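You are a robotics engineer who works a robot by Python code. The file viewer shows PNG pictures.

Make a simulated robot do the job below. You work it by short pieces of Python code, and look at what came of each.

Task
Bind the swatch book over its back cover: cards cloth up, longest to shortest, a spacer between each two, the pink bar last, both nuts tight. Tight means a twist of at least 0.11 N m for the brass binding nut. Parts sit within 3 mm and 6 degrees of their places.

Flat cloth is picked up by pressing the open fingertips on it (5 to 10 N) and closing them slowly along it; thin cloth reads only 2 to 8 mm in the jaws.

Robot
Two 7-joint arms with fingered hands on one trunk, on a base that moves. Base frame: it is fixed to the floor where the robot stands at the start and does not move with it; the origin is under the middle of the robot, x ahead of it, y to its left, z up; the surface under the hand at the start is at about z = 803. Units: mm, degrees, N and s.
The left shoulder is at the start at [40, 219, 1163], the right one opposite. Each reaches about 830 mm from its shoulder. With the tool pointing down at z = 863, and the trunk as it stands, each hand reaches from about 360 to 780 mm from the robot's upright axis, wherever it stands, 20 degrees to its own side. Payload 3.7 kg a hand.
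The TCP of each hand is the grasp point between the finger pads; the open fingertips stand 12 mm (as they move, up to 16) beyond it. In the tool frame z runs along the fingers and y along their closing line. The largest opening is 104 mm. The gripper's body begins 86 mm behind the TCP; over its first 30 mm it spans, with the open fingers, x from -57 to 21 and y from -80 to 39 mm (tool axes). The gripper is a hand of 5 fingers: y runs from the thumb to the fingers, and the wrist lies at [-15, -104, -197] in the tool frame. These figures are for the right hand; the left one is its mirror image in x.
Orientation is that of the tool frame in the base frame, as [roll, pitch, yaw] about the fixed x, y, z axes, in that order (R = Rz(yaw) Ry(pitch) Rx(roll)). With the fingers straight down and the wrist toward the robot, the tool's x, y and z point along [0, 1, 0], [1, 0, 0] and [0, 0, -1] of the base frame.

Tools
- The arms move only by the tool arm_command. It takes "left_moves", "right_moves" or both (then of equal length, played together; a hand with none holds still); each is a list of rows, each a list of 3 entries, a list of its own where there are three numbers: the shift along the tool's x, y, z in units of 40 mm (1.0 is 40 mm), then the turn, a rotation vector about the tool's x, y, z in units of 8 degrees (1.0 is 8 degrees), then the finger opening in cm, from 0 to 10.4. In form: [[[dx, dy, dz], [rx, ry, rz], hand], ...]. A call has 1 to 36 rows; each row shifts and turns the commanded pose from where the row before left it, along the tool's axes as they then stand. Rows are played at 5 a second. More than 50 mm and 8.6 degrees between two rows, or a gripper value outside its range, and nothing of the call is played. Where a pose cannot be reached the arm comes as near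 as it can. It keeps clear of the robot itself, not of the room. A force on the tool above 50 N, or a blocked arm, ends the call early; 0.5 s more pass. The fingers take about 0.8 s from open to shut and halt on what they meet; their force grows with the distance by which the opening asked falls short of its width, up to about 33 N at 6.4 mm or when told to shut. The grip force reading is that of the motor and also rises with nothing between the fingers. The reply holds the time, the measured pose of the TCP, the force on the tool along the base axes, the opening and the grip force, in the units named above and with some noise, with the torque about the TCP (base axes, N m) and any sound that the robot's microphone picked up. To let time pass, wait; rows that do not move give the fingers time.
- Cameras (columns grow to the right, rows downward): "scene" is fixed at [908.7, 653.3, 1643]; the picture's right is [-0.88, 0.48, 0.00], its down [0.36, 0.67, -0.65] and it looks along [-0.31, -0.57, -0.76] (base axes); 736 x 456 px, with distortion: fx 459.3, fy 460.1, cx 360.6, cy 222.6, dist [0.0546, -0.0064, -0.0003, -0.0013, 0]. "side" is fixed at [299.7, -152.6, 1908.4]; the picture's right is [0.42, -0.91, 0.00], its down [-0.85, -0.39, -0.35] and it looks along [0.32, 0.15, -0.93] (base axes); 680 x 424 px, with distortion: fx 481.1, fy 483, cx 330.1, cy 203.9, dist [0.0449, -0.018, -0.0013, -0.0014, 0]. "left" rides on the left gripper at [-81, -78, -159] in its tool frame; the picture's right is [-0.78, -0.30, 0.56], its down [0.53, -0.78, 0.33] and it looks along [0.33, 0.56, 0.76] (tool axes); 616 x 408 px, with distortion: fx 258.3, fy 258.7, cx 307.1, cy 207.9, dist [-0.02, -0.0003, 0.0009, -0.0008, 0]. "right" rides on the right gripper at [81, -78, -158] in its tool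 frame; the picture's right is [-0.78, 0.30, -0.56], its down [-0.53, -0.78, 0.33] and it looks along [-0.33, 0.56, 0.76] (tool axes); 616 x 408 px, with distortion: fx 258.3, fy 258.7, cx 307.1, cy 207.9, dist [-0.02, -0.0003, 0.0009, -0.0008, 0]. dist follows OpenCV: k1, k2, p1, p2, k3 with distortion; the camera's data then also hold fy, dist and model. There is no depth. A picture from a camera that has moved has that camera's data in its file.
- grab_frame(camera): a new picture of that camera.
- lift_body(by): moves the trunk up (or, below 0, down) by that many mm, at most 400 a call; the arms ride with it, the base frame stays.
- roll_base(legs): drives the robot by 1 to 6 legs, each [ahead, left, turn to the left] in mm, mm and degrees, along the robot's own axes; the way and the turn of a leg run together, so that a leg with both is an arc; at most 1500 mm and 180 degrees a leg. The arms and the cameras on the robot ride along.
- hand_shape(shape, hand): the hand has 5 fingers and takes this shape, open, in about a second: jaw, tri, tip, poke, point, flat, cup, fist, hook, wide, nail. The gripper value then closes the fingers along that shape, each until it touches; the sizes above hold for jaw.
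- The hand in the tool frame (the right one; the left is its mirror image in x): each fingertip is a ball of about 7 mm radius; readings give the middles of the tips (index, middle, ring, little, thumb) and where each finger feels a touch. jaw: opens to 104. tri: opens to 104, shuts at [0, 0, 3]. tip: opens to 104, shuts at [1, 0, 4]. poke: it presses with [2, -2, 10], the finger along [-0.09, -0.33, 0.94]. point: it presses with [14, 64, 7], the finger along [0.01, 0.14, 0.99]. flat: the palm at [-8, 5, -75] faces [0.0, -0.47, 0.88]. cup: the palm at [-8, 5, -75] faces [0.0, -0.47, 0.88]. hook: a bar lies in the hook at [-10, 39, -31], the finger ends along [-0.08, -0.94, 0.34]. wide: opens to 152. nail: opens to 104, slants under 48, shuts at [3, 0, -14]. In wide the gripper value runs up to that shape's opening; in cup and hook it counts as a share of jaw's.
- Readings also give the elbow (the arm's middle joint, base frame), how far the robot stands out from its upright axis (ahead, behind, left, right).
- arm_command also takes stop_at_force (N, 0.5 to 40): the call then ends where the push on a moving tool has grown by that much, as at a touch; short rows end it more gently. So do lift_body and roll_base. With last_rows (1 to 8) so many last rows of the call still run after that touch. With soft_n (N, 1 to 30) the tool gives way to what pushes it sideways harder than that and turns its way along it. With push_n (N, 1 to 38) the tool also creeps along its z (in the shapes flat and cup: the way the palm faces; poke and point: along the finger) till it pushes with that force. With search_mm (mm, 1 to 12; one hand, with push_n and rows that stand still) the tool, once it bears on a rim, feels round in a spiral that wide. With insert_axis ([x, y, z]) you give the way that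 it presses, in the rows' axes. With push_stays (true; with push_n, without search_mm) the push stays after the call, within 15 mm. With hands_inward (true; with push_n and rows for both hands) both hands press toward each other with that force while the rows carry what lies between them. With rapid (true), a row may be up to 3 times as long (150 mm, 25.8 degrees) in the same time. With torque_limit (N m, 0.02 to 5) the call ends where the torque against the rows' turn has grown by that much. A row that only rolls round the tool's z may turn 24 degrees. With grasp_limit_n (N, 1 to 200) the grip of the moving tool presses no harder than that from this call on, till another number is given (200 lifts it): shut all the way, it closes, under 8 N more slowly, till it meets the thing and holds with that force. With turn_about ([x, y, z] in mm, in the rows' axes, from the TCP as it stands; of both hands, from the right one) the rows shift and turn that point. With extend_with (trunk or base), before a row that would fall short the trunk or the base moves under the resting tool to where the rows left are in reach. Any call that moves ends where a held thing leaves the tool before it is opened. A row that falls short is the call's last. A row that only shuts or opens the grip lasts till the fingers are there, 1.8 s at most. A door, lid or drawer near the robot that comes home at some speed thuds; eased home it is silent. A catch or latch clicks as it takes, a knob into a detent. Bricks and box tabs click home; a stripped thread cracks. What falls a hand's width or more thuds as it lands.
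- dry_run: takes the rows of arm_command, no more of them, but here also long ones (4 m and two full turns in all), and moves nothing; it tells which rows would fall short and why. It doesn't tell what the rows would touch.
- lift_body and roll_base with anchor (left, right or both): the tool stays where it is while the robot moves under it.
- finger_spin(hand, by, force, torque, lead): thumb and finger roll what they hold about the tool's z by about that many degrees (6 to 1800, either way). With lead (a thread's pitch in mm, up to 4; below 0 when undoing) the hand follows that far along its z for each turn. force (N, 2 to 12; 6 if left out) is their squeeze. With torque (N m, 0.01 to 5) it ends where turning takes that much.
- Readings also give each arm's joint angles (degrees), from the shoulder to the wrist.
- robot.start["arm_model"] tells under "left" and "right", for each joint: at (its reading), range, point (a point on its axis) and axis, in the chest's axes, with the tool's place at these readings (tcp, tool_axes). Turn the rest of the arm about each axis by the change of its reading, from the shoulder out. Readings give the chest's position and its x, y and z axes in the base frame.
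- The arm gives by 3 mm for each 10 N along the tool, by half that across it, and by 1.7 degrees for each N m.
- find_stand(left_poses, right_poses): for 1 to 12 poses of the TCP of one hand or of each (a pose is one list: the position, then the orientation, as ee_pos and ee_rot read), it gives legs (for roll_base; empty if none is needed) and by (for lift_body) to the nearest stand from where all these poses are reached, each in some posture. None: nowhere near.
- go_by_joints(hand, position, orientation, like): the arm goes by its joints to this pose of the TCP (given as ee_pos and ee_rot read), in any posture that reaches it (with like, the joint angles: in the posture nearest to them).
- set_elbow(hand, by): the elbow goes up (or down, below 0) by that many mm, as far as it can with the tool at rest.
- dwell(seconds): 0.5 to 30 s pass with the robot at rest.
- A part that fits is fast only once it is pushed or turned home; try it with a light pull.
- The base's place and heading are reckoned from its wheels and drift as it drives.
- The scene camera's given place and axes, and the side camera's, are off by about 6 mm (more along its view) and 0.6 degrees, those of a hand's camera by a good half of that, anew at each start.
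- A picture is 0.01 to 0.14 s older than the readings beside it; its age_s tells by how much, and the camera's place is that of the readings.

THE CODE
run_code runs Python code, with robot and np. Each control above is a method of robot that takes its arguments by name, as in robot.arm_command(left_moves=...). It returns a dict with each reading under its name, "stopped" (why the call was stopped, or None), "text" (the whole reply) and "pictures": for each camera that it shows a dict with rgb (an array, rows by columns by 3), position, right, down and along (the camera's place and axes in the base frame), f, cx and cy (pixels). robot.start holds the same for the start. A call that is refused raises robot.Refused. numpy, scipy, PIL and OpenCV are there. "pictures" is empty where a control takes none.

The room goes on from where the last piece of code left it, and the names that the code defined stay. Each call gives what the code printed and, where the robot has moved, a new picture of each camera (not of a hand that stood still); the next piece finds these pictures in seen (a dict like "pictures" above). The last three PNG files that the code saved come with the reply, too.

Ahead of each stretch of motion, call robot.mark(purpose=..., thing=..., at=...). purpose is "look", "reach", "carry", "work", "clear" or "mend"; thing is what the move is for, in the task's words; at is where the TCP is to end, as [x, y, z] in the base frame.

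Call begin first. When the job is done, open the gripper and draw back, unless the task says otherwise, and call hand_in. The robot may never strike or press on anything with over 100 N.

Request:
begin()

```text
The code runs in /workdir/runs/start0.
clock: 0.0
left_ee_pos: [472.3, 231.9, 1126.0]
left_ee_rot: [-180.0, 0.1, 90.1]
left_force: [-0.3, 0.1, 0.4]
left_ft_torque: [-0.03, -0.01, 0.01]
left_grip_width: 103.5
left_finger_force: 0.0
left_shape: jaw
left_fingertips: [[-5.2, 58.1, 2.9], [10.8, 59.4, 3.5], [27.8, 60.0, 0.1], [42.2, 57.2, -19.0], [0.2, -59.1, 1.6]]
left_joint angles: [84.5, 51.3, -49.4, 114.4, 68.7, -104.3, 51.1]
left_elbow: [251.6, 457.3, 1157.8]
right_ee_pos: [463.2, -203.8, 1104.0]
right_ee_rot: [-179.9, 0.1, 90.0]
right_force: [-0.2, -0.6, -0.4]
right_ft_torque: [0.04, 0.02, 0.0]
right_grip_width: 103.6
right_finger_force: 0.1
right_shape: jaw
right_fingertips: [[5.8, 58.0, 2.4], [-11.7, 58.4, 3.7], [-27.7, 58.6, 0.0], [-43.1, 56.7, -19.2], [0.0, -58.6, 2.1]]
right_joint angles: [78.4, 46.6, -45.6, 119.0, -116.0, 108.3, -124.6]
right_elbow: [265.8, -440.3, 1131.8]
trunk travel left (down, up): [-400.0, 71.0]
robot x, y, heading: [4.7, 3.0, -0.3]
stands out: [549.0, 343.0, 535.0, 516.0]
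chest position: [1.5, 0.1, 1162.1]
chest axes: [[1.0, 0.0, -0.0021], [0.0, 1.0, -0.0001], [0.0021, 0.0001, 1.0]]
at 0 s; pictures: scene, right, left, side
```

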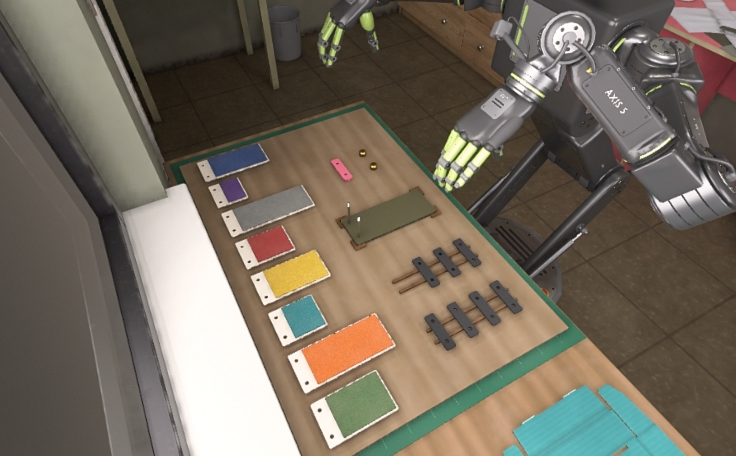

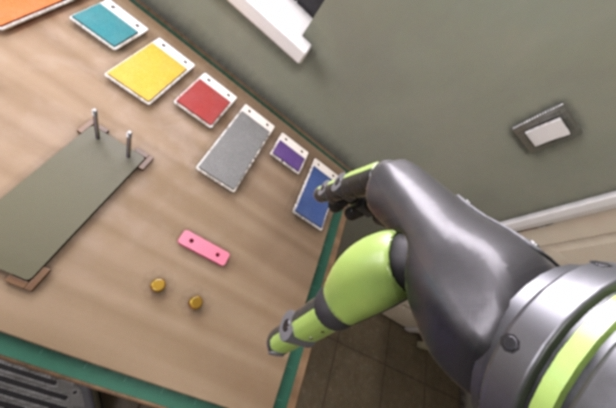

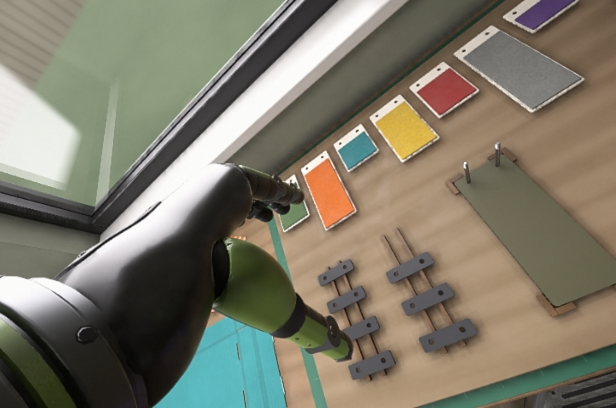

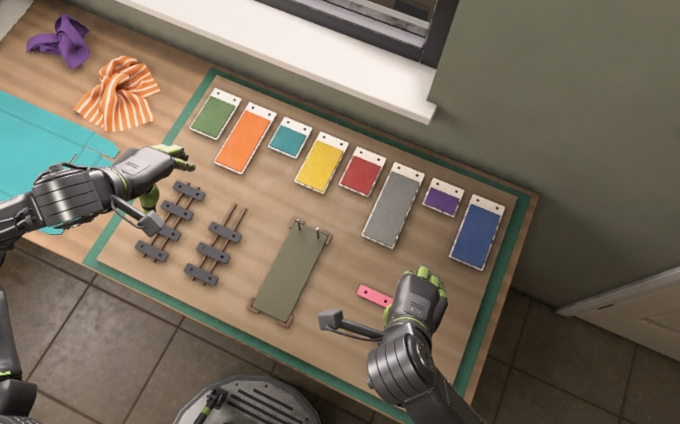

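```python
import numpy as np, cv2, os, json, pickle
from PIL import Image
print(os.getcwd())
S=robot.start
print(S.keys())
for k,v in S.items():
    if k not in('pictures','text'): print(k, v)
for c,p in S['pictures'].items():
    print(c,{k:(v if k!='rgb' else v.shape) for k,v in p.items()})
def up(p,box=None,s=4,name='a.png'):
    im=p['rgb'] if isinstance(p,dict) else p
    if box is not None:
        x0,y0,x1,y1=box; im=im[y0:y1,x0:x1]
    im=cv2.resize(im,None,fx=s,fy=s,interpolation=cv2.INTER_CUBIC)
    Image.fromarray(im).save(name)
up(S['pictures']['scene'],(180,120,560,456),4,'a.png')
up(S['pictures']['side'],(110,70,530,350),4,'b.png')
up(S['pictures']['left'],(260,0,616,408),3,'c.png')
```

```text
/workdir/runs/start0
dict_keys(['stopped', 'text', 'clock', 'left_ee_pos', 'left_ee_rot', 'left_force', 'left_ft_torque', 'left_grip_width', 'left_finger_force', 'left_shape', 'left_fingertips', 'left_joint angles', 'left_elbow', 'right_ee_pos', 'right_ee_rot', 'right_force', 'right_ft_torque', 'right_grip_width', 'right_finger_force', 'right_shape', 'right_fingertips', 'right_joint angles', 'right_elbow', 'trunk travel left (down, up)', 'robot x, y, heading', 'stands out', 'chest position', 'chest axes', 'pictures', 'arm_model'])
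stopped None
clock 0.0
left_ee_pos [472.3, 231.9, 1126.0]
left_ee_rot [-180.0, 0.1, 90.1]
left_force [-0.3, 0.1, 0.4]
left_ft_torque [-0.03, -0.01, 0.01]
left_grip_width 103.5
left_finger_force 0.0
left_shape jaw
left_fingertips [[-5.2, 58.1, 2.9], [10.8, 59.4, 3.5], [27.8, 60.0, 0.1], [42.2, 57.2, -19.0], [0.2, -59.1, 1.6]]
left_joint angles [84.5, 51.3, -49.4, 114.4, 68.7, -104.3, 51.1]
left_elbow [251.6, 457.3, 1157.8]
right_ee_pos [463.2, -203.8, 1104.0]
right_ee_rot [-179.9, 0.1, 90.0]
right_force [-0.2, -0.6, -0.4]
right_ft_torque [0.04, 0.02, 0.0]
right_grip_width 103.6
right_finger_force 0.1
right_shape jaw
right_fingertips [[5.8, 58.0, 2.4], [-11.7, 58.4, 3.7], [-27.7, 58.6, 0.0], [-43.1, 56.7, -19.2], [0.0, -58.6, 2.1]]
right_joint angles [78.4, 46.6, -45.6, 119.0, -116.0, 108.3, -124.6]
right_elbow [265.8, -440.3, 1131.8]
trunk travel left (down, up) [-400.0, 71.0]
robot x, y, heading [4.7, 3.0, -0.3]
stands out [549.0, 343.0, 535.0, 516.0]
chest position [1.5, 0.1, 1162.1]
chest axes [[1.0, 0.0, -0.0021], [0.0, 1.0, -0.0001], [0.0021, 0.0001, 1.0]]
arm_model {'left': {'at': [84.54, 51.29, -49.37, 114.38, 68.7, -104.31, 51.13], 'range': [[-66.0, 170.0], [-23.0, 147.0], [-147.0, 147.0], [2.0, 144.0], [-164.0, 164.0], [-115.0, 115.0], [-172.0, 172.0]], 'point': [[37.6, 150.5, 0.7], [37.6, 219.0, 0.7], [96.8, 293.2, -4.8], [248.1, 457.0, -5.9], [296.2, 396.6, 50.9], [362.9, 246.4, 163.2], [396.1, 246.4, 119.4]], 'axis': [[0.0, -1.0, -0.0001], [0.0931, -0.0001, 0.9957], [-0.6226, -0.7804, 0.0581], [0.4353, -0.4071, -0.803], [-0.3352, 0.7545, -0.5643], [-0.6203, -0.6275, -0.4706], [-0.6043, -0.0001, 0.7967]], 'slides': [False, False, False, False, False, False, False], 'tcp': [468.0, 231.4, -33.7], 'tool_axes': [[-0.0001, 1.0, 0.0001], [1.0, 0.0001, 0.0031], [0.0031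, 0.0001, -1.0]]}, 'right': {'at': [78.44, 46.6, -45.63, 119.01, -115.95, 108.28, -124.58], 'range': [[-66.0, 170.0], [-23.0, 147.0], [-147.0, 147.0], [2.0, 144.0], [-164.0, 164.0], [-115.0, 115.0], [-172.0, 172.0]], 'point': [[37.6, -150.8, 0.6], [37.6, -219.3, 0.6], [101.6, -288.5, -12.3], [264.1, -440.0, -31.0], [304.6, -374.7, 26.2], [352.4, -219.0, 140.8], [385.6, -219.0, 97.0]], 'axis': [[0.0, -1.0, -0.0001], [-0.1983, 0.0001, -0.9801], [0.6734, -0.7266, -0.1363], [-0.3563, -0.4806, 0.8013], [0.2399, 0.7818, 0.5755], [-0.6561, 0.5676, -0.4975], [0.6042, 0.0001, -0.7968]], 'slides': [False, False, False, False, False, False, False], 'tcp': [457.5, -204.0, -56.1], 'tool_axes': [[0.0, 1.0, 0.0], [1.0, 0.0, 0.003], [0.003, 0.0, -1.0]]}}
scene {'position': array([ 908.7,  653.3, 1643. ]), 'right': array([-0.8781,  0.4785,  0.    ]), 'down': array([ 0.3625,  0.6652, -0.6528]), 'along': array([-0.3124, -0.5732, -0.7575]), 'f': 459.3, 'cx': 360.6, 'cy': 222.6, 'fy': 460.1, 'dist': array([ 0.0546, -0.0064, -0.0003, -0.0013,  0.    ]), 'model': 'radial', 'age_s': 0.029, 'rgb': (456, 736, 3)}
right {'position': array([ 384.4, -123.4, 1262.7]), 'right': array([ 0.2965, -0.7765,  0.5561]), 'down': array([-0.7781, -0.534 , -0.3308]), 'along': array([ 0.5538, -0.3346, -0.7625]), 'f': 258.3, 'cx': 307.1, 'cy': 207.9, 'fy': 258.7, 'dist': array([-0.02  , -0.0003,  0.0009, -0.0008,  0.    ]), 'model': 'radial', 'age_s': 0.04, 'rgb': (408, 616, 3)}
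left {'position': array([ 394.7,  150.2, 1284. ]), 'right': array([-0.2948, -0.7764, -0.5571]), 'down': array([-0.7761,  0.5346, -0.3345]), 'along': array([ 0.5575,  0.3338, -0.7601]), 'f': 258.3, 'cx': 307.1, 'cy': 207.9, 'fy': 258.7, 'dist': array([-0.02  , -0.0003,  0.0009, -0.0008,  0.    ]), 'model': 'radial', 'age_s': 0.02, 'rgb': (408, 616, 3)}
side {'position': array([ 299.7, -152.6, 1908.4]), 'right': array([ 0.4215, -0.9068,  0.    ]), 'down': array([-0.8478, -0.3941, -0.3548]), 'along': array([ 0.3218,  0.1495, -0.9349]), 'f': 481.1, 'cx': 330.1, 'cy': 203.9, 'fy': 483.0, 'dist': array([ 0.0449, -0.018 , -0.0013, -0.0014,  0.    ]), 'model': 'radial', 'age_s': 0.034, 'rgb': (424, 680, 3)}
at 0 s; pictures: a.png, b.png, c.png
```

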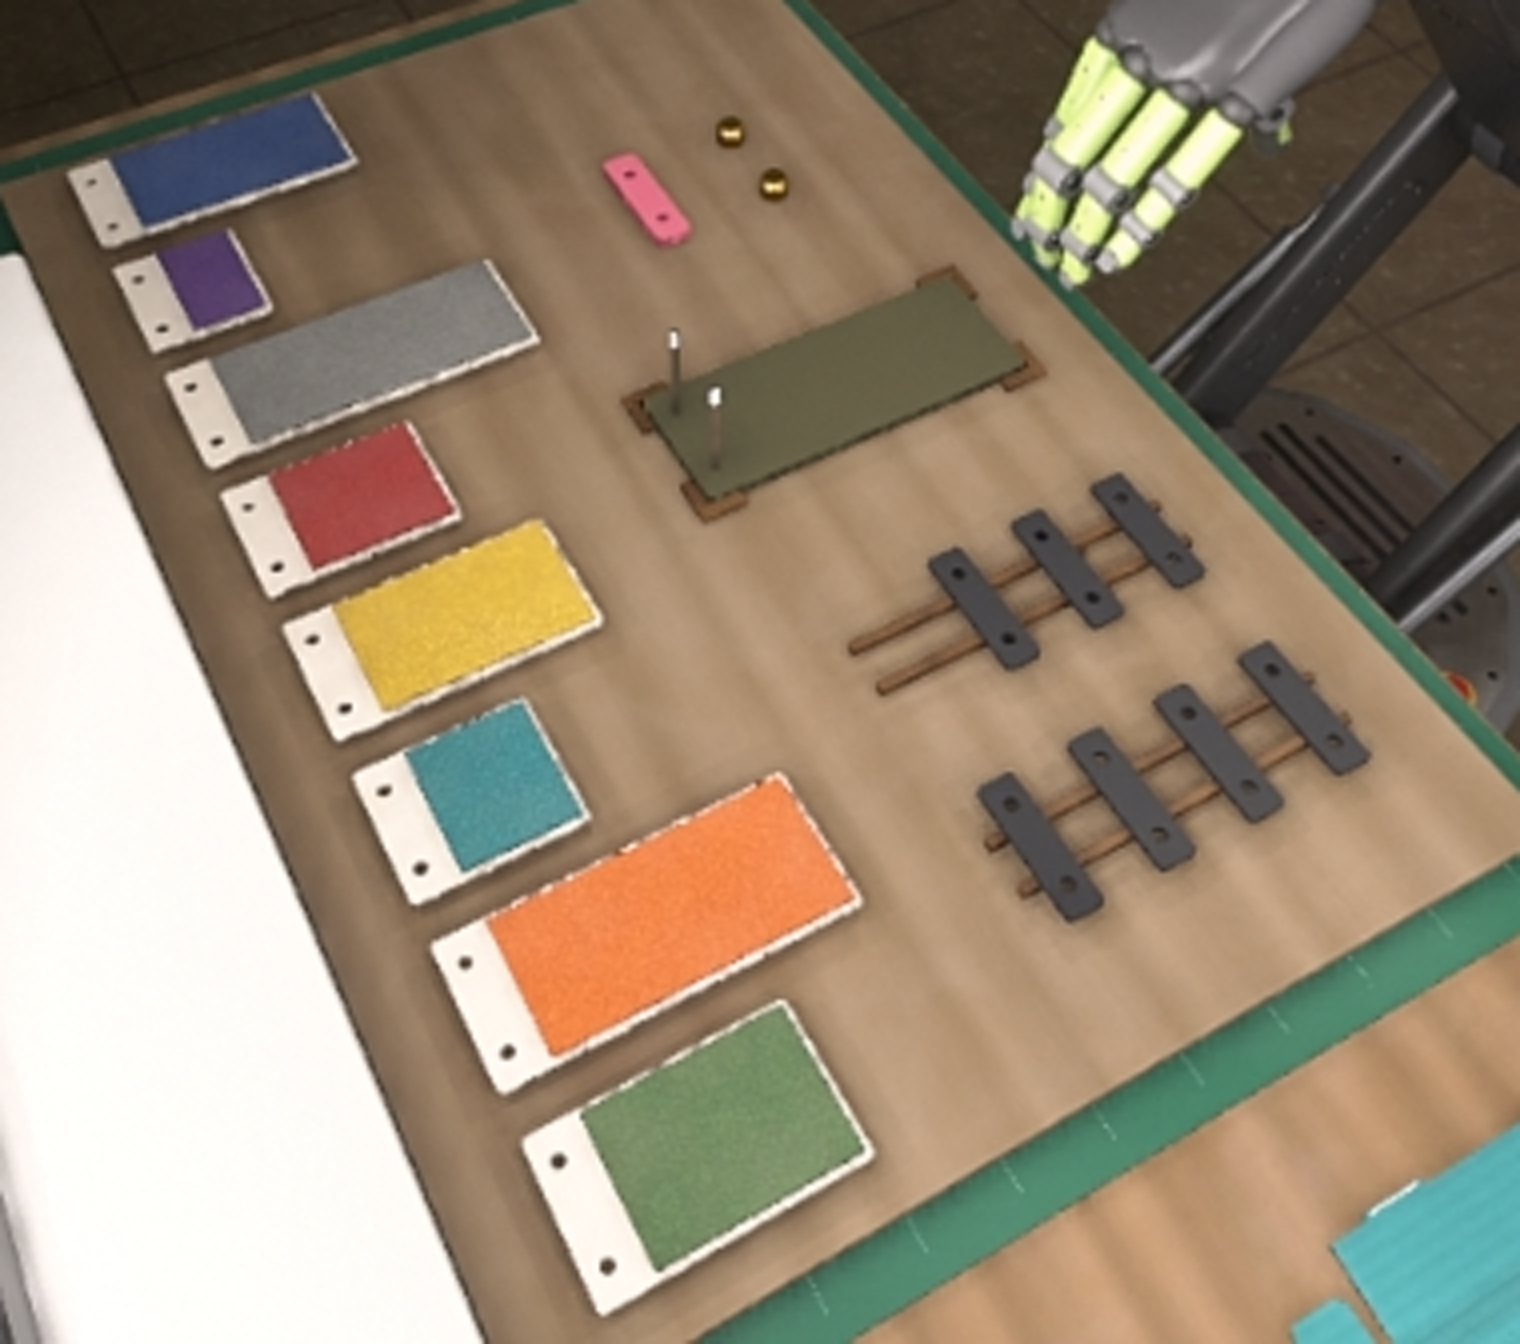

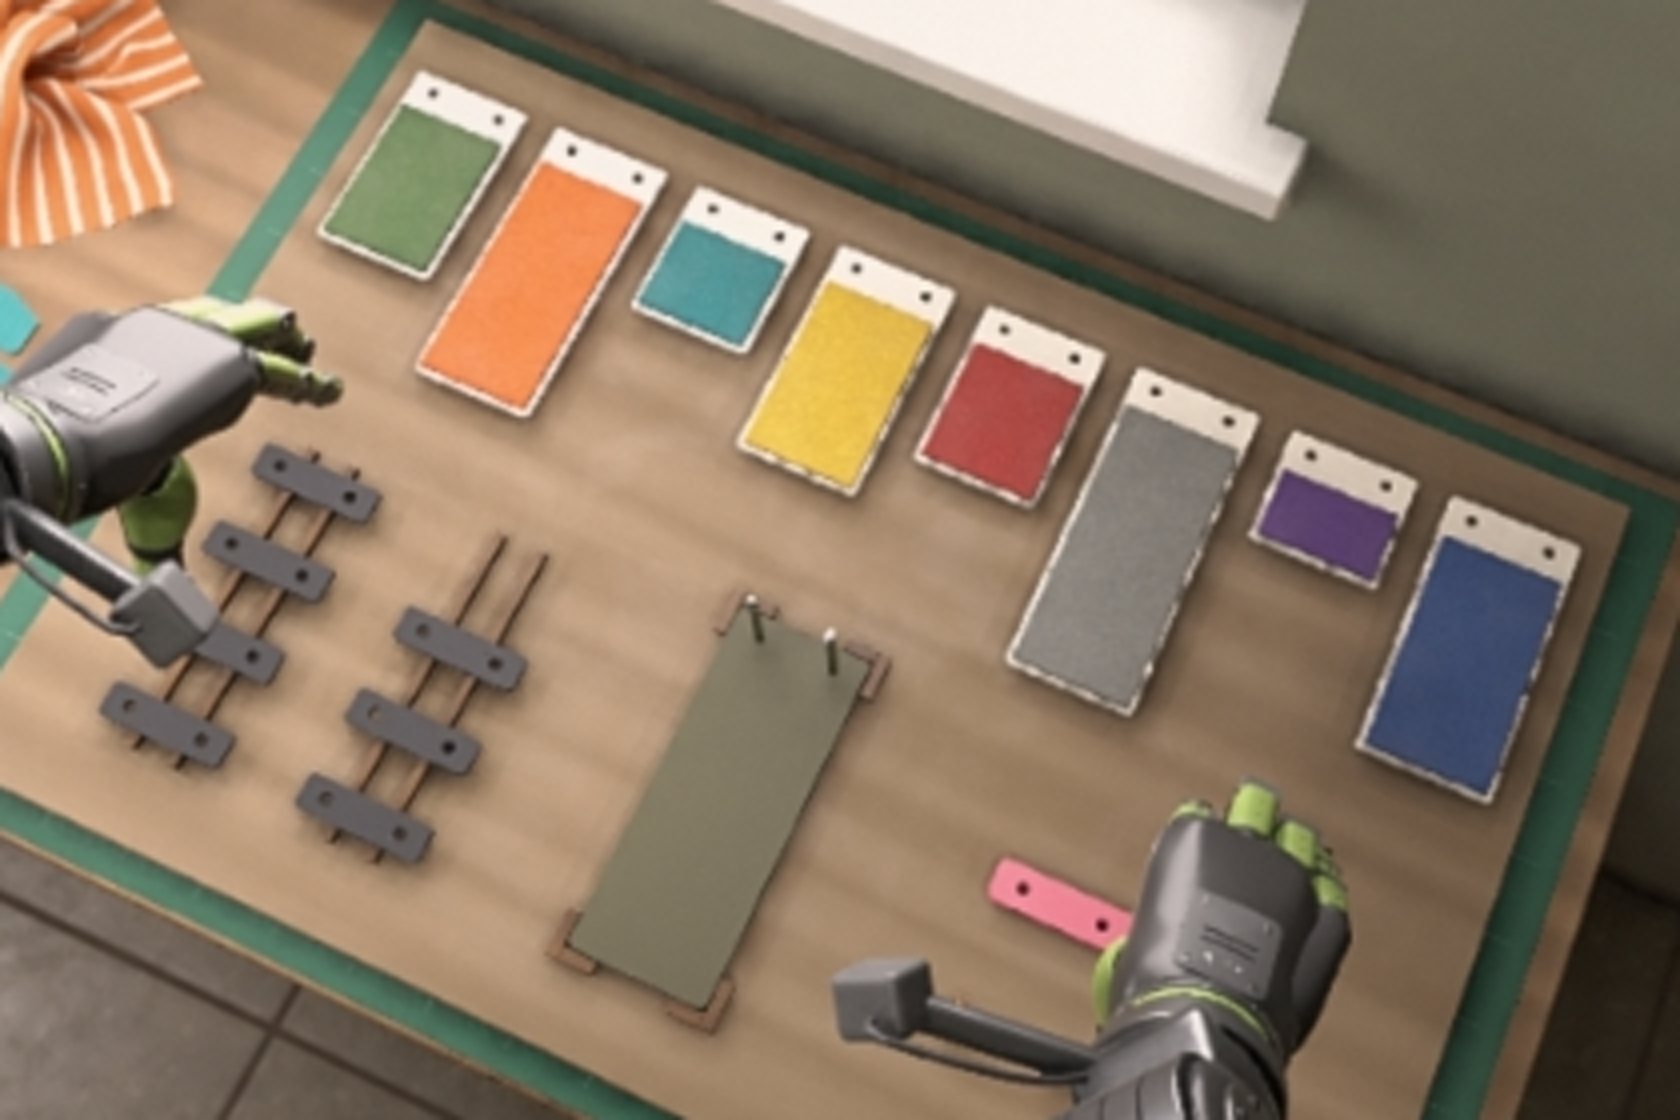

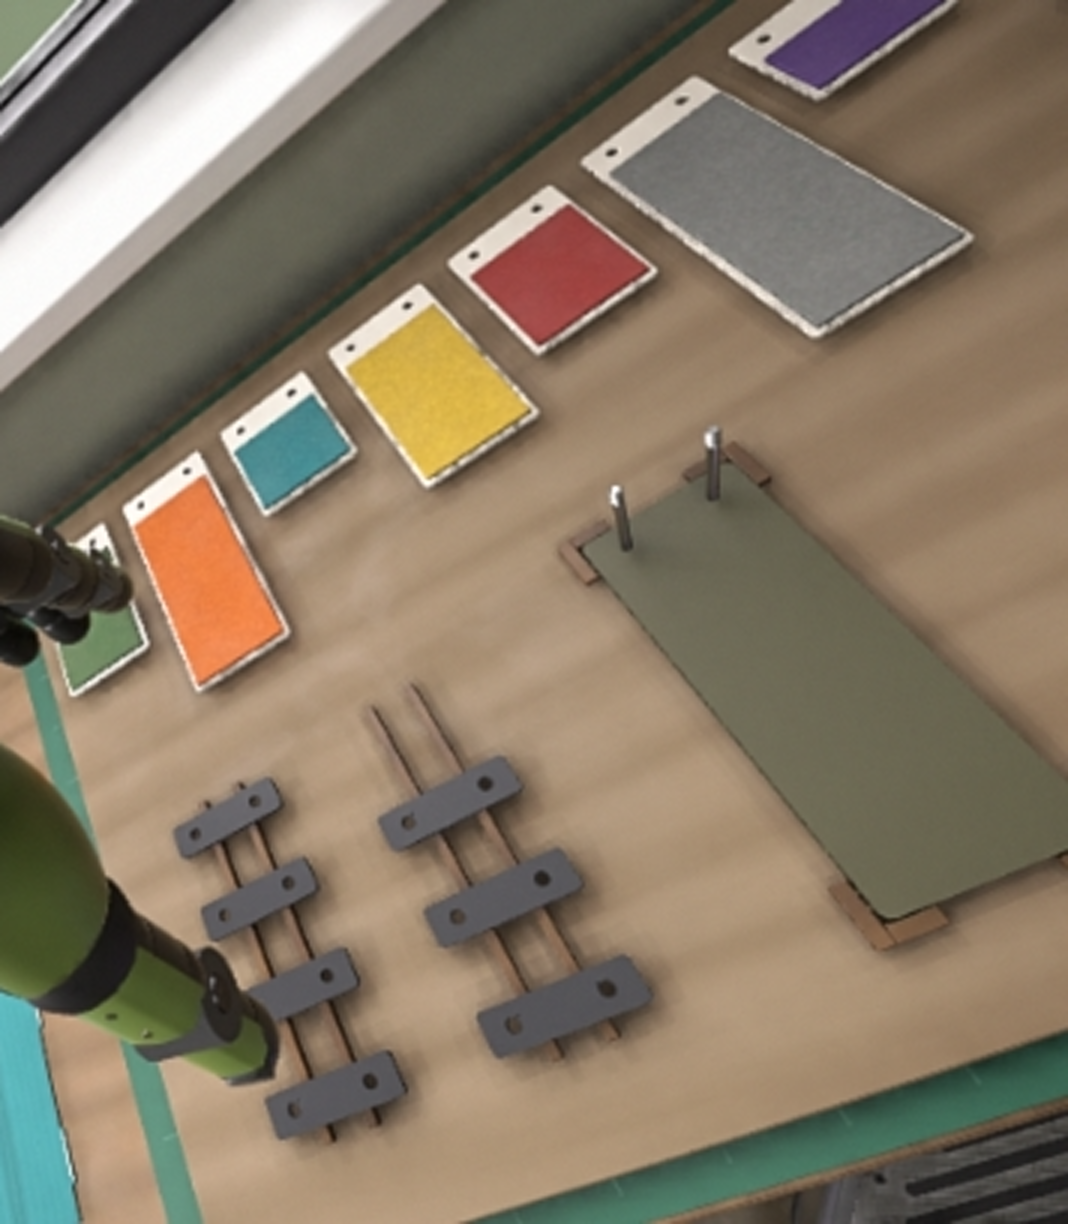

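```python
P0=S['pictures']
up(P0['right'],(0,0,356,340),4,'a.png')
up(P0['left'],(430,125,530,205),12,'b.png')
up(P0['scene'],(325,140,395,255),10,'c.png')
```

```text
at 0 s; pictures: a.png, b.png, c.png
```

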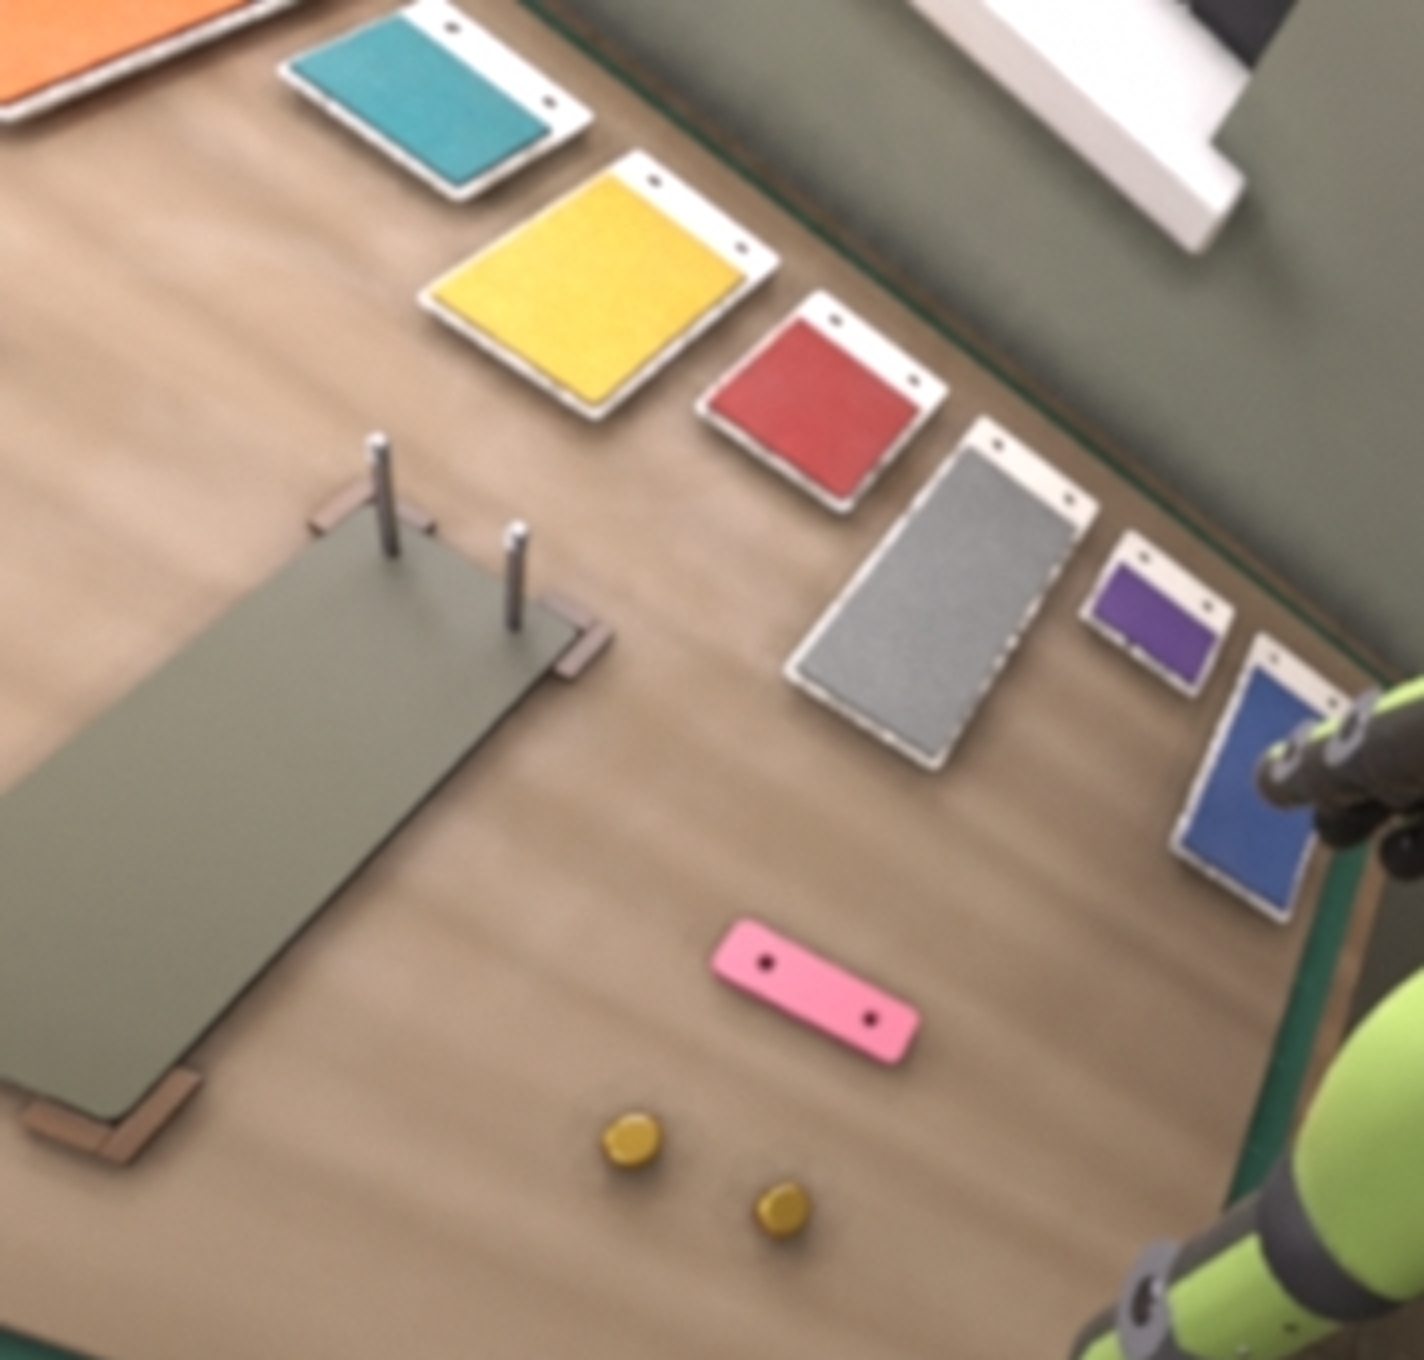

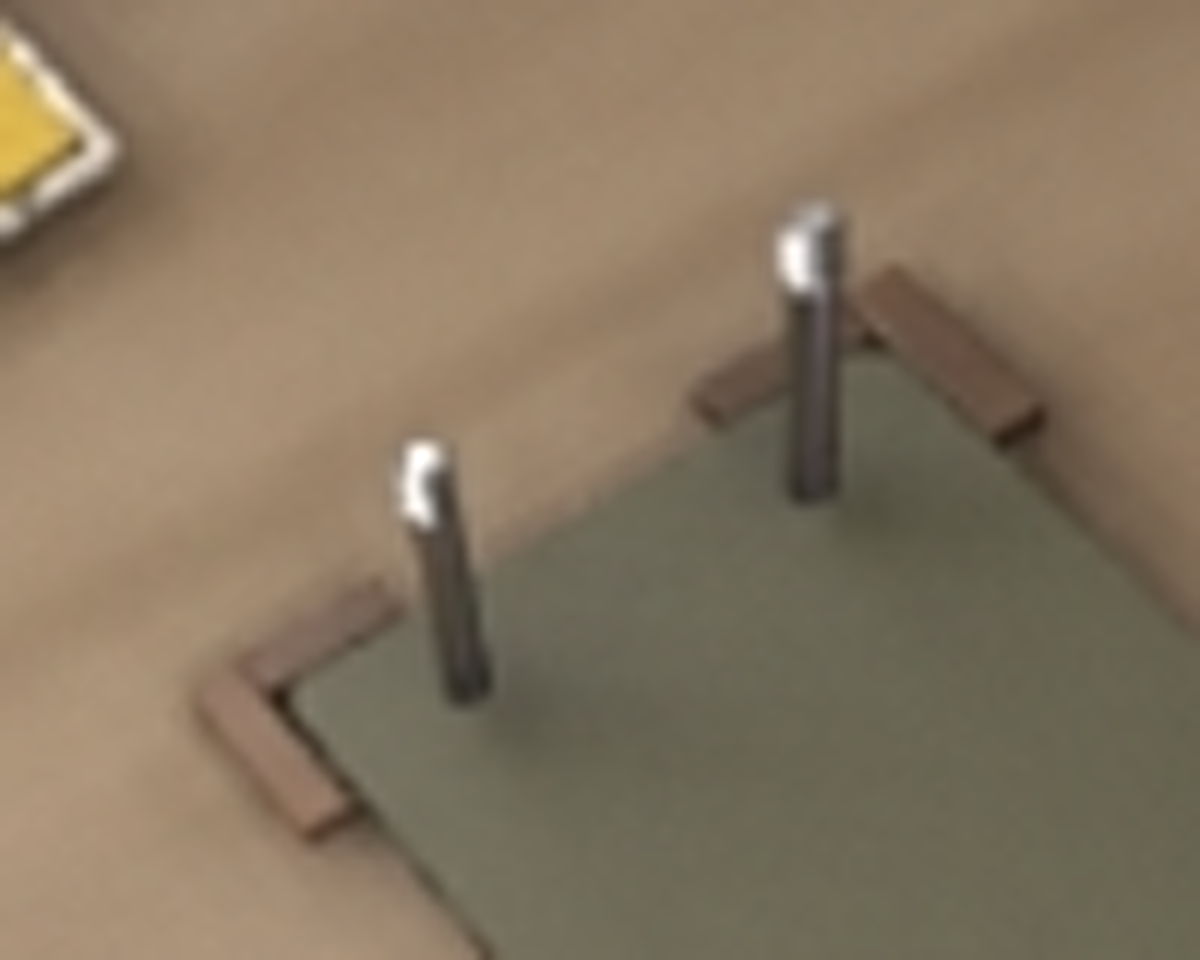

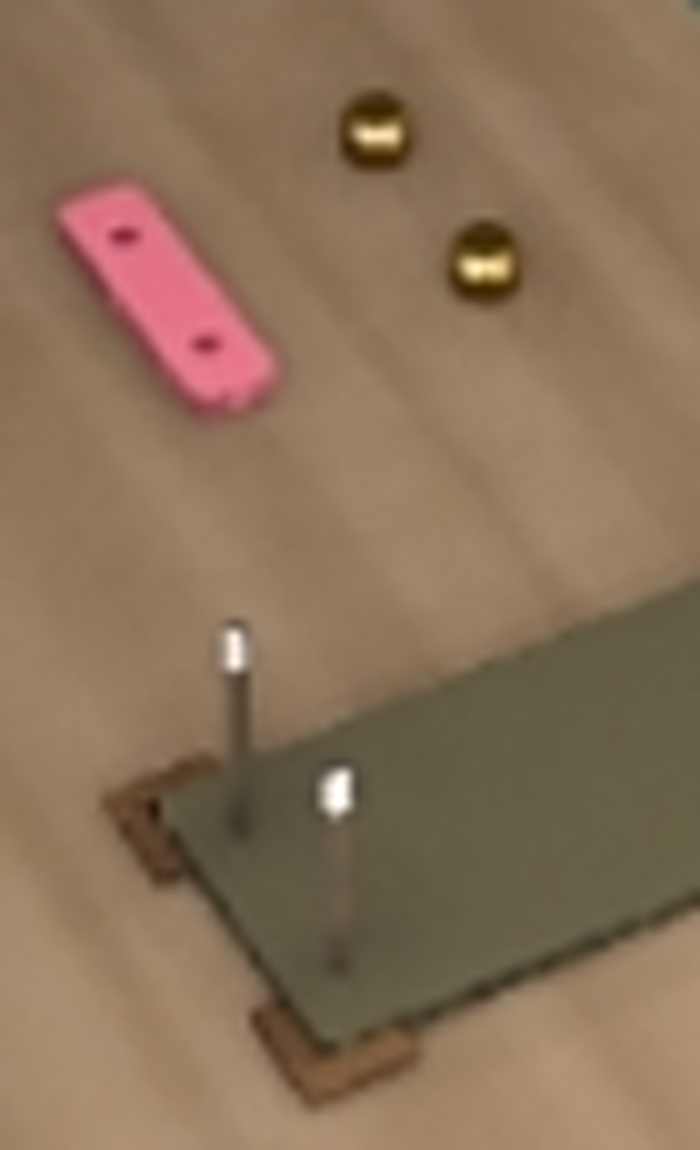

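```python
from scipy.spatial.transform import Rotation as Rot
from scipy.optimize import least_squares
from scipy import ndimage as ndi
def grab(c,n=6):
    ims=[];p=None
    for i in range(n):
        r=robot.grab_frame(camera=c)
        p=r['pictures'][c]; ims.append(p['rgb'].astype(np.float32))
    q=dict(p); q['f32']=np.mean(ims,0); q['rgb']=np.clip(q['f32']+.5,0,255).astype(np.uint8); q['std']=np.std(ims,0).mean()
    q['reply']={k:v for k,v in r.items() if k!='pictures'}
    return q
A0={c:grab(c,6) for c in ['scene','side','left','right']}
for c in A0: print(c,A0[c]['std'],A0[c]['position'],A0[c]['along'])
print(A0['left']['reply'])
```

```text
scene 0.6576813 [ 908.7  653.3 1643. ] [-0.3124 -0.5732 -0.7575]
side 0.6629883 [ 299.7 -152.6 1908.4] [ 0.3218  0.1495 -0.9349]
left 3.2825122 [ 394.7  150.2 1284. ] [ 0.5575  0.3338 -0.7601]
right 4.9583507 [ 384.4 -123.4 1262.7] [ 0.5538 -0.3346 -0.7625]
{'stopped': None, 'text': 'taken', 'taken': ''}
at 0 s; pictures: none, as the robot has not moved
```

```python
for c in ['left','right','scene','side']:
    ims=[robot.grab_frame(camera=c)['pictures'][c] for i in range(4)]
    print(c,[np.round(i['rgb'].mean(),2) for i in ims],[np.round(np.abs(ims[0]['rgb'].astype(float)-i['rgb']).mean(),2) for i in ims],[i['age_s'] for i in ims], np.abs(ims[0]['rgb'].astype(float)-P0[c]['rgb']).mean())
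    if c=='right':
        d=np.abs(ims[0]['rgb'].astype(float)-ims[1]['rgb'])
        Image.fromarray(np.clip(d*8,0,255).astype(np.uint8)).save('a.png')
up(A0['right'],(0,0,356,340),4,'b.png')
up(A0['left'],(260,0,616,408),3,'c.png')
```

```text
left [np.float64(113.38), np.float64(115.73), np.float64(124.08), np.float64(122.28)] [np.float64(0.0), np.float64(2.4), np.float64(10.7), np.float64(8.9)] [0.02, 0.02, 0.02, 0.02] 4.6116575418046
right [np.float64(134.44), np.float64(126.39), np.float64(123.38), np.float64(123.56)] [np.float64(0.0), np.float64(8.06), np.float64(11.07), np.float64(10.89)] [0.04, 0.04, 0.04, 0.04] 9.370310245310245
scene [np.float64(106.92), np.float64(106.92), np.float64(106.92), np.float64(106.92)] [np.float64(0.0), np.float64(0.79), np.float64(0.79), np.float64(0.79)] [0.029, 0.029, 0.029, 0.029] 0.7911720537757437
side [np.float64(106.56), np.float64(106.56), np.float64(106.56), np.float64(106.56)] [np.float64(0.0), np.float64(0.8), np.float64(0.8), np.float64(0.8)] [0.034, 0.034, 0.034, 0.034] 0.8006497410284868
at 0 s; pictures: a.png, b.png, c.png
```

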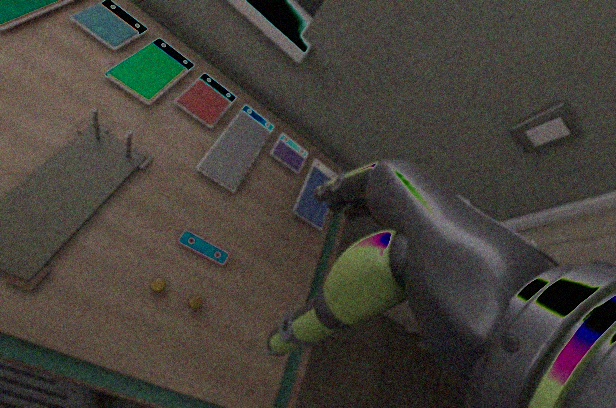

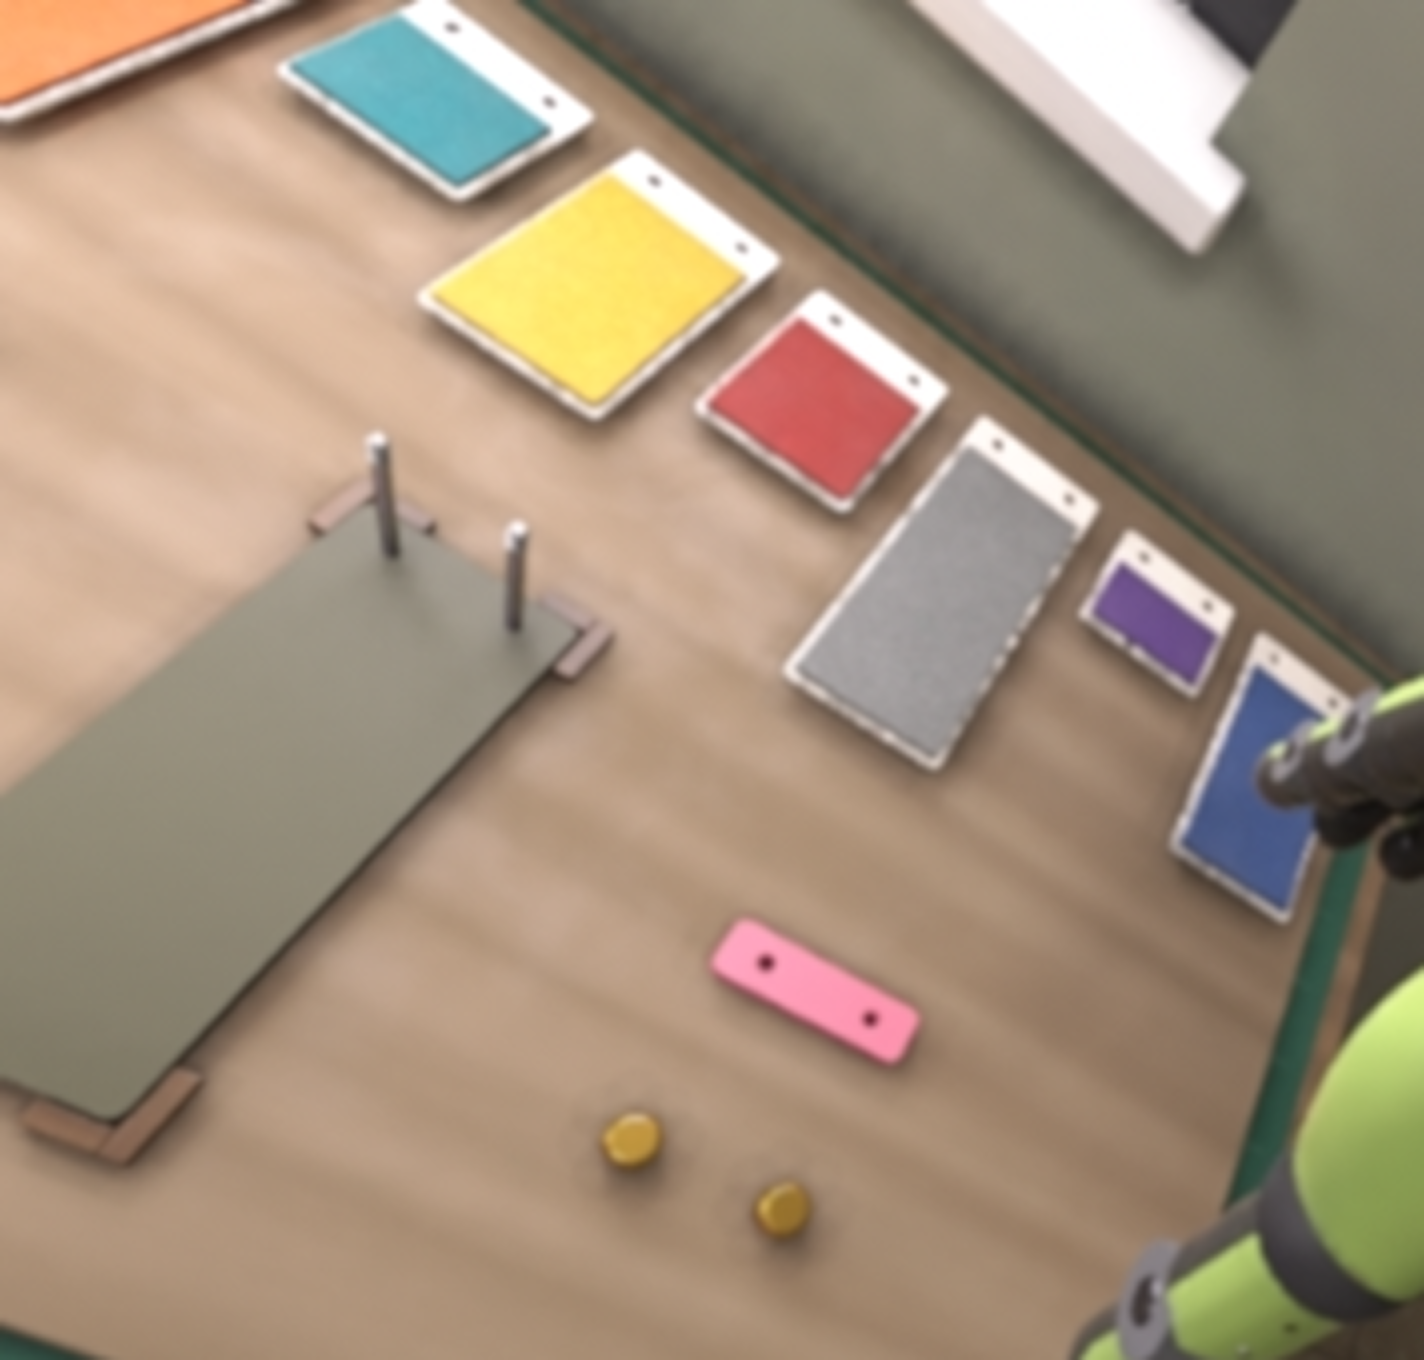

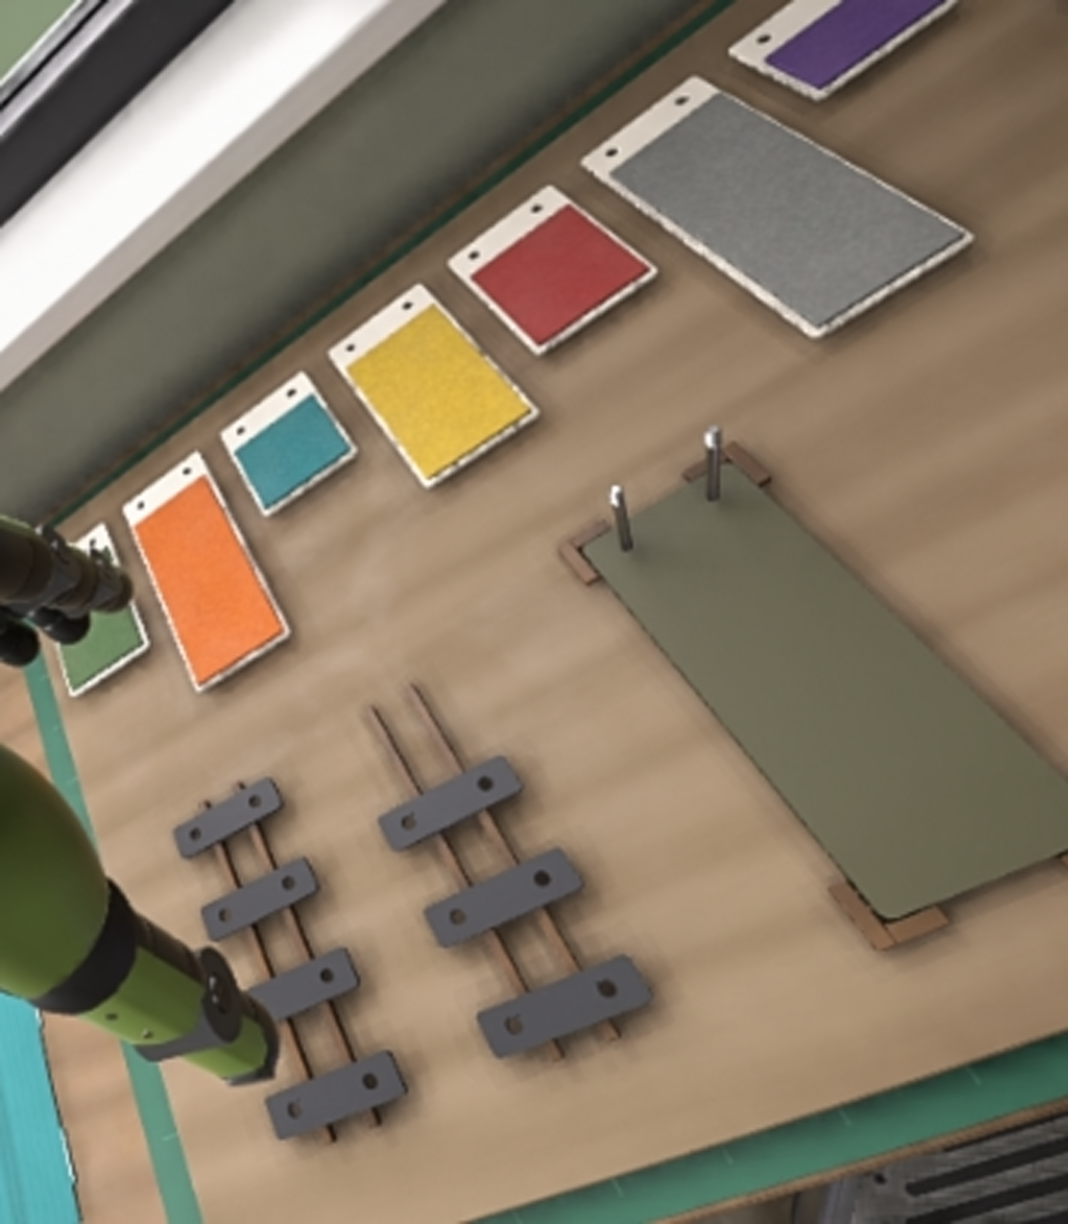

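```python
def camR(p): 
    M=np.array([p['right'],p['down'],p['along']],float).T
    u,s,vt=np.linalg.svd(M); return u@vt
def project(p,X,R=None,t=None):
    R=camR(p) if R is None else R; t=p['position'] if t is None else t
    Xc=(np.atleast_2d(X)-t)@R
    x=Xc[:,0]/Xc[:,2];y=Xc[:,1]/Xc[:,2]
    k1,k2,p1,p2,k3=p['dist']; r2=x*x+y*y
    rad=1+k1*r2+k2*r2**2+k3*r2**3
    xd=x*rad+2*p1*x*y+p2*(r2+2*x*x); yd=y*rad+p1*(r2+2*y*y)+2*p2*x*y
    return np.c_[p['f']*xd+p['cx'],p['fy']*yd+p['cy']]
def ray(p,uv,R=None):
    R=camR(p) if R is None else R
    K=np.array([[p['f'],0,p['cx']],[0,p['fy'],p['cy']],[0,0,1]])
    n=cv2.undistortPointsIter(np.atleast_2d(np.array(uv,float))[:,None,:],K,np.array(p['dist'],float),None,None,(3,50,1e-10))[:,0,:]
    d=np.c_[n,np.ones(len(n))]@R.T
    return d/np.linalg.norm(d,axis=1,keepdims=True)
def onz(p,uv,z,R=None,t=None):
    d=ray(p,uv,R); t=p['position'] if t is None else t
    return t+d*((z-t[2])/d[:,2])[:,None]
def blob(p,uv,r=3.2,sign=-1,ch=None):
    im=p['f32'] if 'f32' in p else p['rgb'].astype(np.float32)
    g=im.mean(2) if ch is None else im[...,ch]
    u,v=uv
    for it in range(3):
        x0=int(round(u));y0=int(round(v));n=int(np.ceil(r))+1
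        ys,xs=np.mgrid[y0-n:y0+n+1,x0-n:x0+n+1]
        ok=(ys>=0)&(xs>=0)&(ys<g.shape[0])&(xs<g.shape[1])&(np.hypot(xs-u,ys-v)<=r)
        xs=xs[ok];ys=ys[ok];val=g[ys,xs]
        def f(q):
            dx=xs-q[0];dy=ys-q[1]
            return q[2]+q[3]*np.exp(-0.5*((q[4]*dx+q[5]*dy)**2+(q[6]*dy)**2))-val
        bg=np.percentile(val,80 if sign<0 else 20)
        s=least_squares(f,[u,v,bg,(val.min() if sign<0 else val.max())-bg,0.9,0,0.9],loss='soft_l1',f_scale=8)
        if np.hypot(s.x[0]-uv[0],s.x[1]-uv[1])>2: return np.array(uv,float)
        u,v=s.x[:2]
    return np.array([u,v])
raw={'scene':((180,120,4),dict(blueR=(91,182),blueL=(113,226),purpleR=(138,279),purpleL=(162,328),grayR=(190,386),grayL=(217,441),redR=(247,507),redL=(277,567),yellowR=(312,639),yellowL=(345,708),tealR=(384,790),tealL=(420,868),orangeR=(465,962),orangeL=(507,1052),greenR=(558,1160),greenL=(607,1266),pinkR=(629,174),pinkL=(661,217),
 i0R=(958,572),i0L=(1009,638),i1R=(1041,535),i1L=(1093,597),i2R=(1121,497),i2L=(1173,557),o0R=(1011,803),o0L=(1068,884),o1R=(1100,755),o1L=(1159,834),o2R=(1188,712),o2L=(1249,787),o3R=(1272,669),o3L=(1334,741))),
'side':((110,70,4),dict(greenL=(433,93),greenR=(498,120),orangeL=(571,151),orangeR=(637,178),tealL=(712,209),tealR=(779,237),yellowL=(856,268),yellowR=(925,297),redL=(1004,329),redR=(1074,358),grayL=(1155,391),grayR=(1228,421),purpleL=(1310,455),purpleR=(1385,486),blueL=(1471,521),blueR=(1548,552),pinkL=(1022,888),pinkR=(1101,925),
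 i0L=(423,630),i0R=(495,663),i1L=(375,713),i1R=(449,747),i2L=(325,798),i2R=(399,833),o0L=(279,466),o0R=(349,496),o1L=(231,543),o1R=(301,575),o2R=(253,656),o3L=(128,706),o3R=(201,739))),
'left':((260,0,3),dict(orangeL=(141,505),orangeR=(187,470),tealL=(240,430),tealR=(291,393),yellowL=(350,347),yellowR=(407,305),redL=(474,255),redR=(537,208),grayL=(611,152),grayR=(681,100),purpleL=(764,38),
 i0L=(408,822),i0R=(485,783),i1L=(457,916),i1R=(542,878),i2L=(514,1024),i2R=(606,988),o0L=(195,834),o0R=(255,801),o1L=(224,915),o1R=(288,883),o2R=(326,975),o3L=(294,1109),o3R=(370,1081))),
'right':((0,0,4),dict(tealL=(452,27),tealR=(549,102),yellowL=(654,181),yellowR=(741,247),redL=(835,320),redR=(914,380),grayL=(997,444),grayR=(1069,498),purpleL=(1144,556),purpleR=(1207,605),blueL=(1273,658),pinkL=(766,962),pinkR=(870,1018)))}
OBS={}
for c,((x0,y0,s),d) in raw.items():
    OBS[c]={}
    for k,(u,v) in d.items():
        uv=np.array([(u+.5)/s-.5+x0,(v+.5)/s-.5+y0])
        sp=k[0] in 'io' and k[1].isdigit()
        b=blob(A0[c],uv,r=2.8 if not sp else 3.2)
        if sp and np.linalg.norm(b-uv)>0.4: b=uv
        OBS[c][k]=b
names=sorted({k for c in OBS for k in OBS[c]})
cams=list(OBS)
def tri(obs):
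    A=np.zeros((3,3));b=np.zeros(3)
    for t,d in obs:
        M=np.eye(3)-np.outer(d,d);A+=M;b+=M@t
    return np.linalg.solve(A,b)
X0=np.array([tri([(A0[c]['position'],ray(A0[c],OBS[c][k])[0]) for c in cams if k in OBS[c]]) for k in names])
def unpack(q):
    C={}
    for i,c in enumerate(cams):
        C[c]=(Rot.from_rotvec(q[6*i:6*i+3]).as_matrix()@camR(A0[c]),A0[c]['position']+q[6*i+3:6*i+6])
    return C,q[24:].reshape(-1,3)
def res(q):
    C,X=unpack(q);r=[]
    for i,c in enumerate(cams):
        ks=list(OBS[c]);idx=[names.index(k) for k in ks]
        w=np.array([0.3 if k[1].isdigit() else 0.12 for k in ks])
        r.append(((project(A0[c],X[idx],*C[c])-np.array([OBS[c][k] for k in ks]))/w[:,None]).ravel())
        f=1 if i<2 else .55
        r.append(q[6*i:6*i+3]/np.radians(0.4*f)); r.append(q[6*i+3:6*i+6]/(4.5*f))
    return np.concatenate(r)
s=least_squares(res,np.r_[np.zeros(24),X0.ravel()],x_scale='jac')
C0,X=unpack(s.x)
print(s.cost,len(s.fun))
for i,c in enumerate(cams): print(c,np.degrees(s.x[6*i:6*i+3]).round(2),s.x[6*i+3:6*i+6].round(1))
PT=dict(zip(names,X))
for k in names:
    if k.endswith('L'):
        a,b=PT[k],PT[k[:-1]+'R']; print(k[:-1],a.round(1),b.round(1),((a+b)/2).round(1),np.linalg.norm(a-b).round(2),np.degrees(np.arctan2(-(a-b)[0],(a-b)[1])).round(2))
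```

```text
19.317325869921625 224
scene [-0.12 -0.09 -0.17] [0.8 0.3 2.2]
side [ 0.02 -0.34 -0.11] [-3.  -3.7 -2.6]
left [-0.12  0.16  0.07] [ 1.9 -0.3 -2. ]
right [0.05 0.09 0.09] [-1.2  1.3  2.1]
blue [ 837.9 -301.9  819.1] [ 837.7 -350.6  819. ] [ 837.8 -326.2  819. ] 48.7 -0.22
gray [838.2 -96.4 818.6] [ 838.2 -144.9  818.6] [ 838.2 -120.7  818.6] 48.53 -0.06
green [838.7 418.5 816.9] [838.8 369.9 817.1] [838.7 394.2 817. ] 48.63 0.08
i0 [510.8 240.2 817.3] [510.5 191.5 817.4] [510.7 215.9 817.3] 48.73 -0.26
i1 [455.2 240.2 817.3] [455.1 191.6 816.5] [455.1 215.9 816.9] 48.56 -0.21
i2 [399.6 239.7 817.8] [399.3 191.7 817.1] [399.5 215.7 817.5] 48.08 -0.38
o0 [566.3 371.3 817.7] [566.2 322.6 817.8] [566.2 346.9 817.8] 48.67 -0.16
o1 [510.9 371.2 816.9] [510.6 322.2 818.7] [510.7 346.7 817.8] 49.07 -0.32
o2 [ 7705.9  4871.2 14040.3] [455.1 322.8 817.1] [4080.5 2597.  7428.7] 15751.69 -57.9
o3 [399.9 371.6 816.5] [399.5 323.  816.7] [399.7 347.3 816.6] 48.54 -0.51
orange [838.5 315.2 817.4] [838.6 266.8 817.2] [838.6 291.  817.3] 48.43 0.13
pink [ 520.3 -143.6  814.5] [ 520.3 -192.2  814.1] [ 520.3 -167.9  814.3] 48.62 -0.03
purple [ 837.9 -199.3  819.1] [ 838.  -247.6  819.2] [ 838.  -223.4  819.2] 48.34 0.1
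red [838.3   6.5 818.2] [838.5 -41.7 818.1] [838.4 -17.6 818.2] 48.22 0.18
teal [838.5 212.3 817.8] [838.4 164.1 817.7] [838.5 188.2 817.7] 48.24 -0.13
yellow [838.5 109.6 818.1] [838.2  61.1 818.3] [838.4  85.3 818.2] 48.45 -0.34
at 0 s; pictures: none, as the robot has not moved
```

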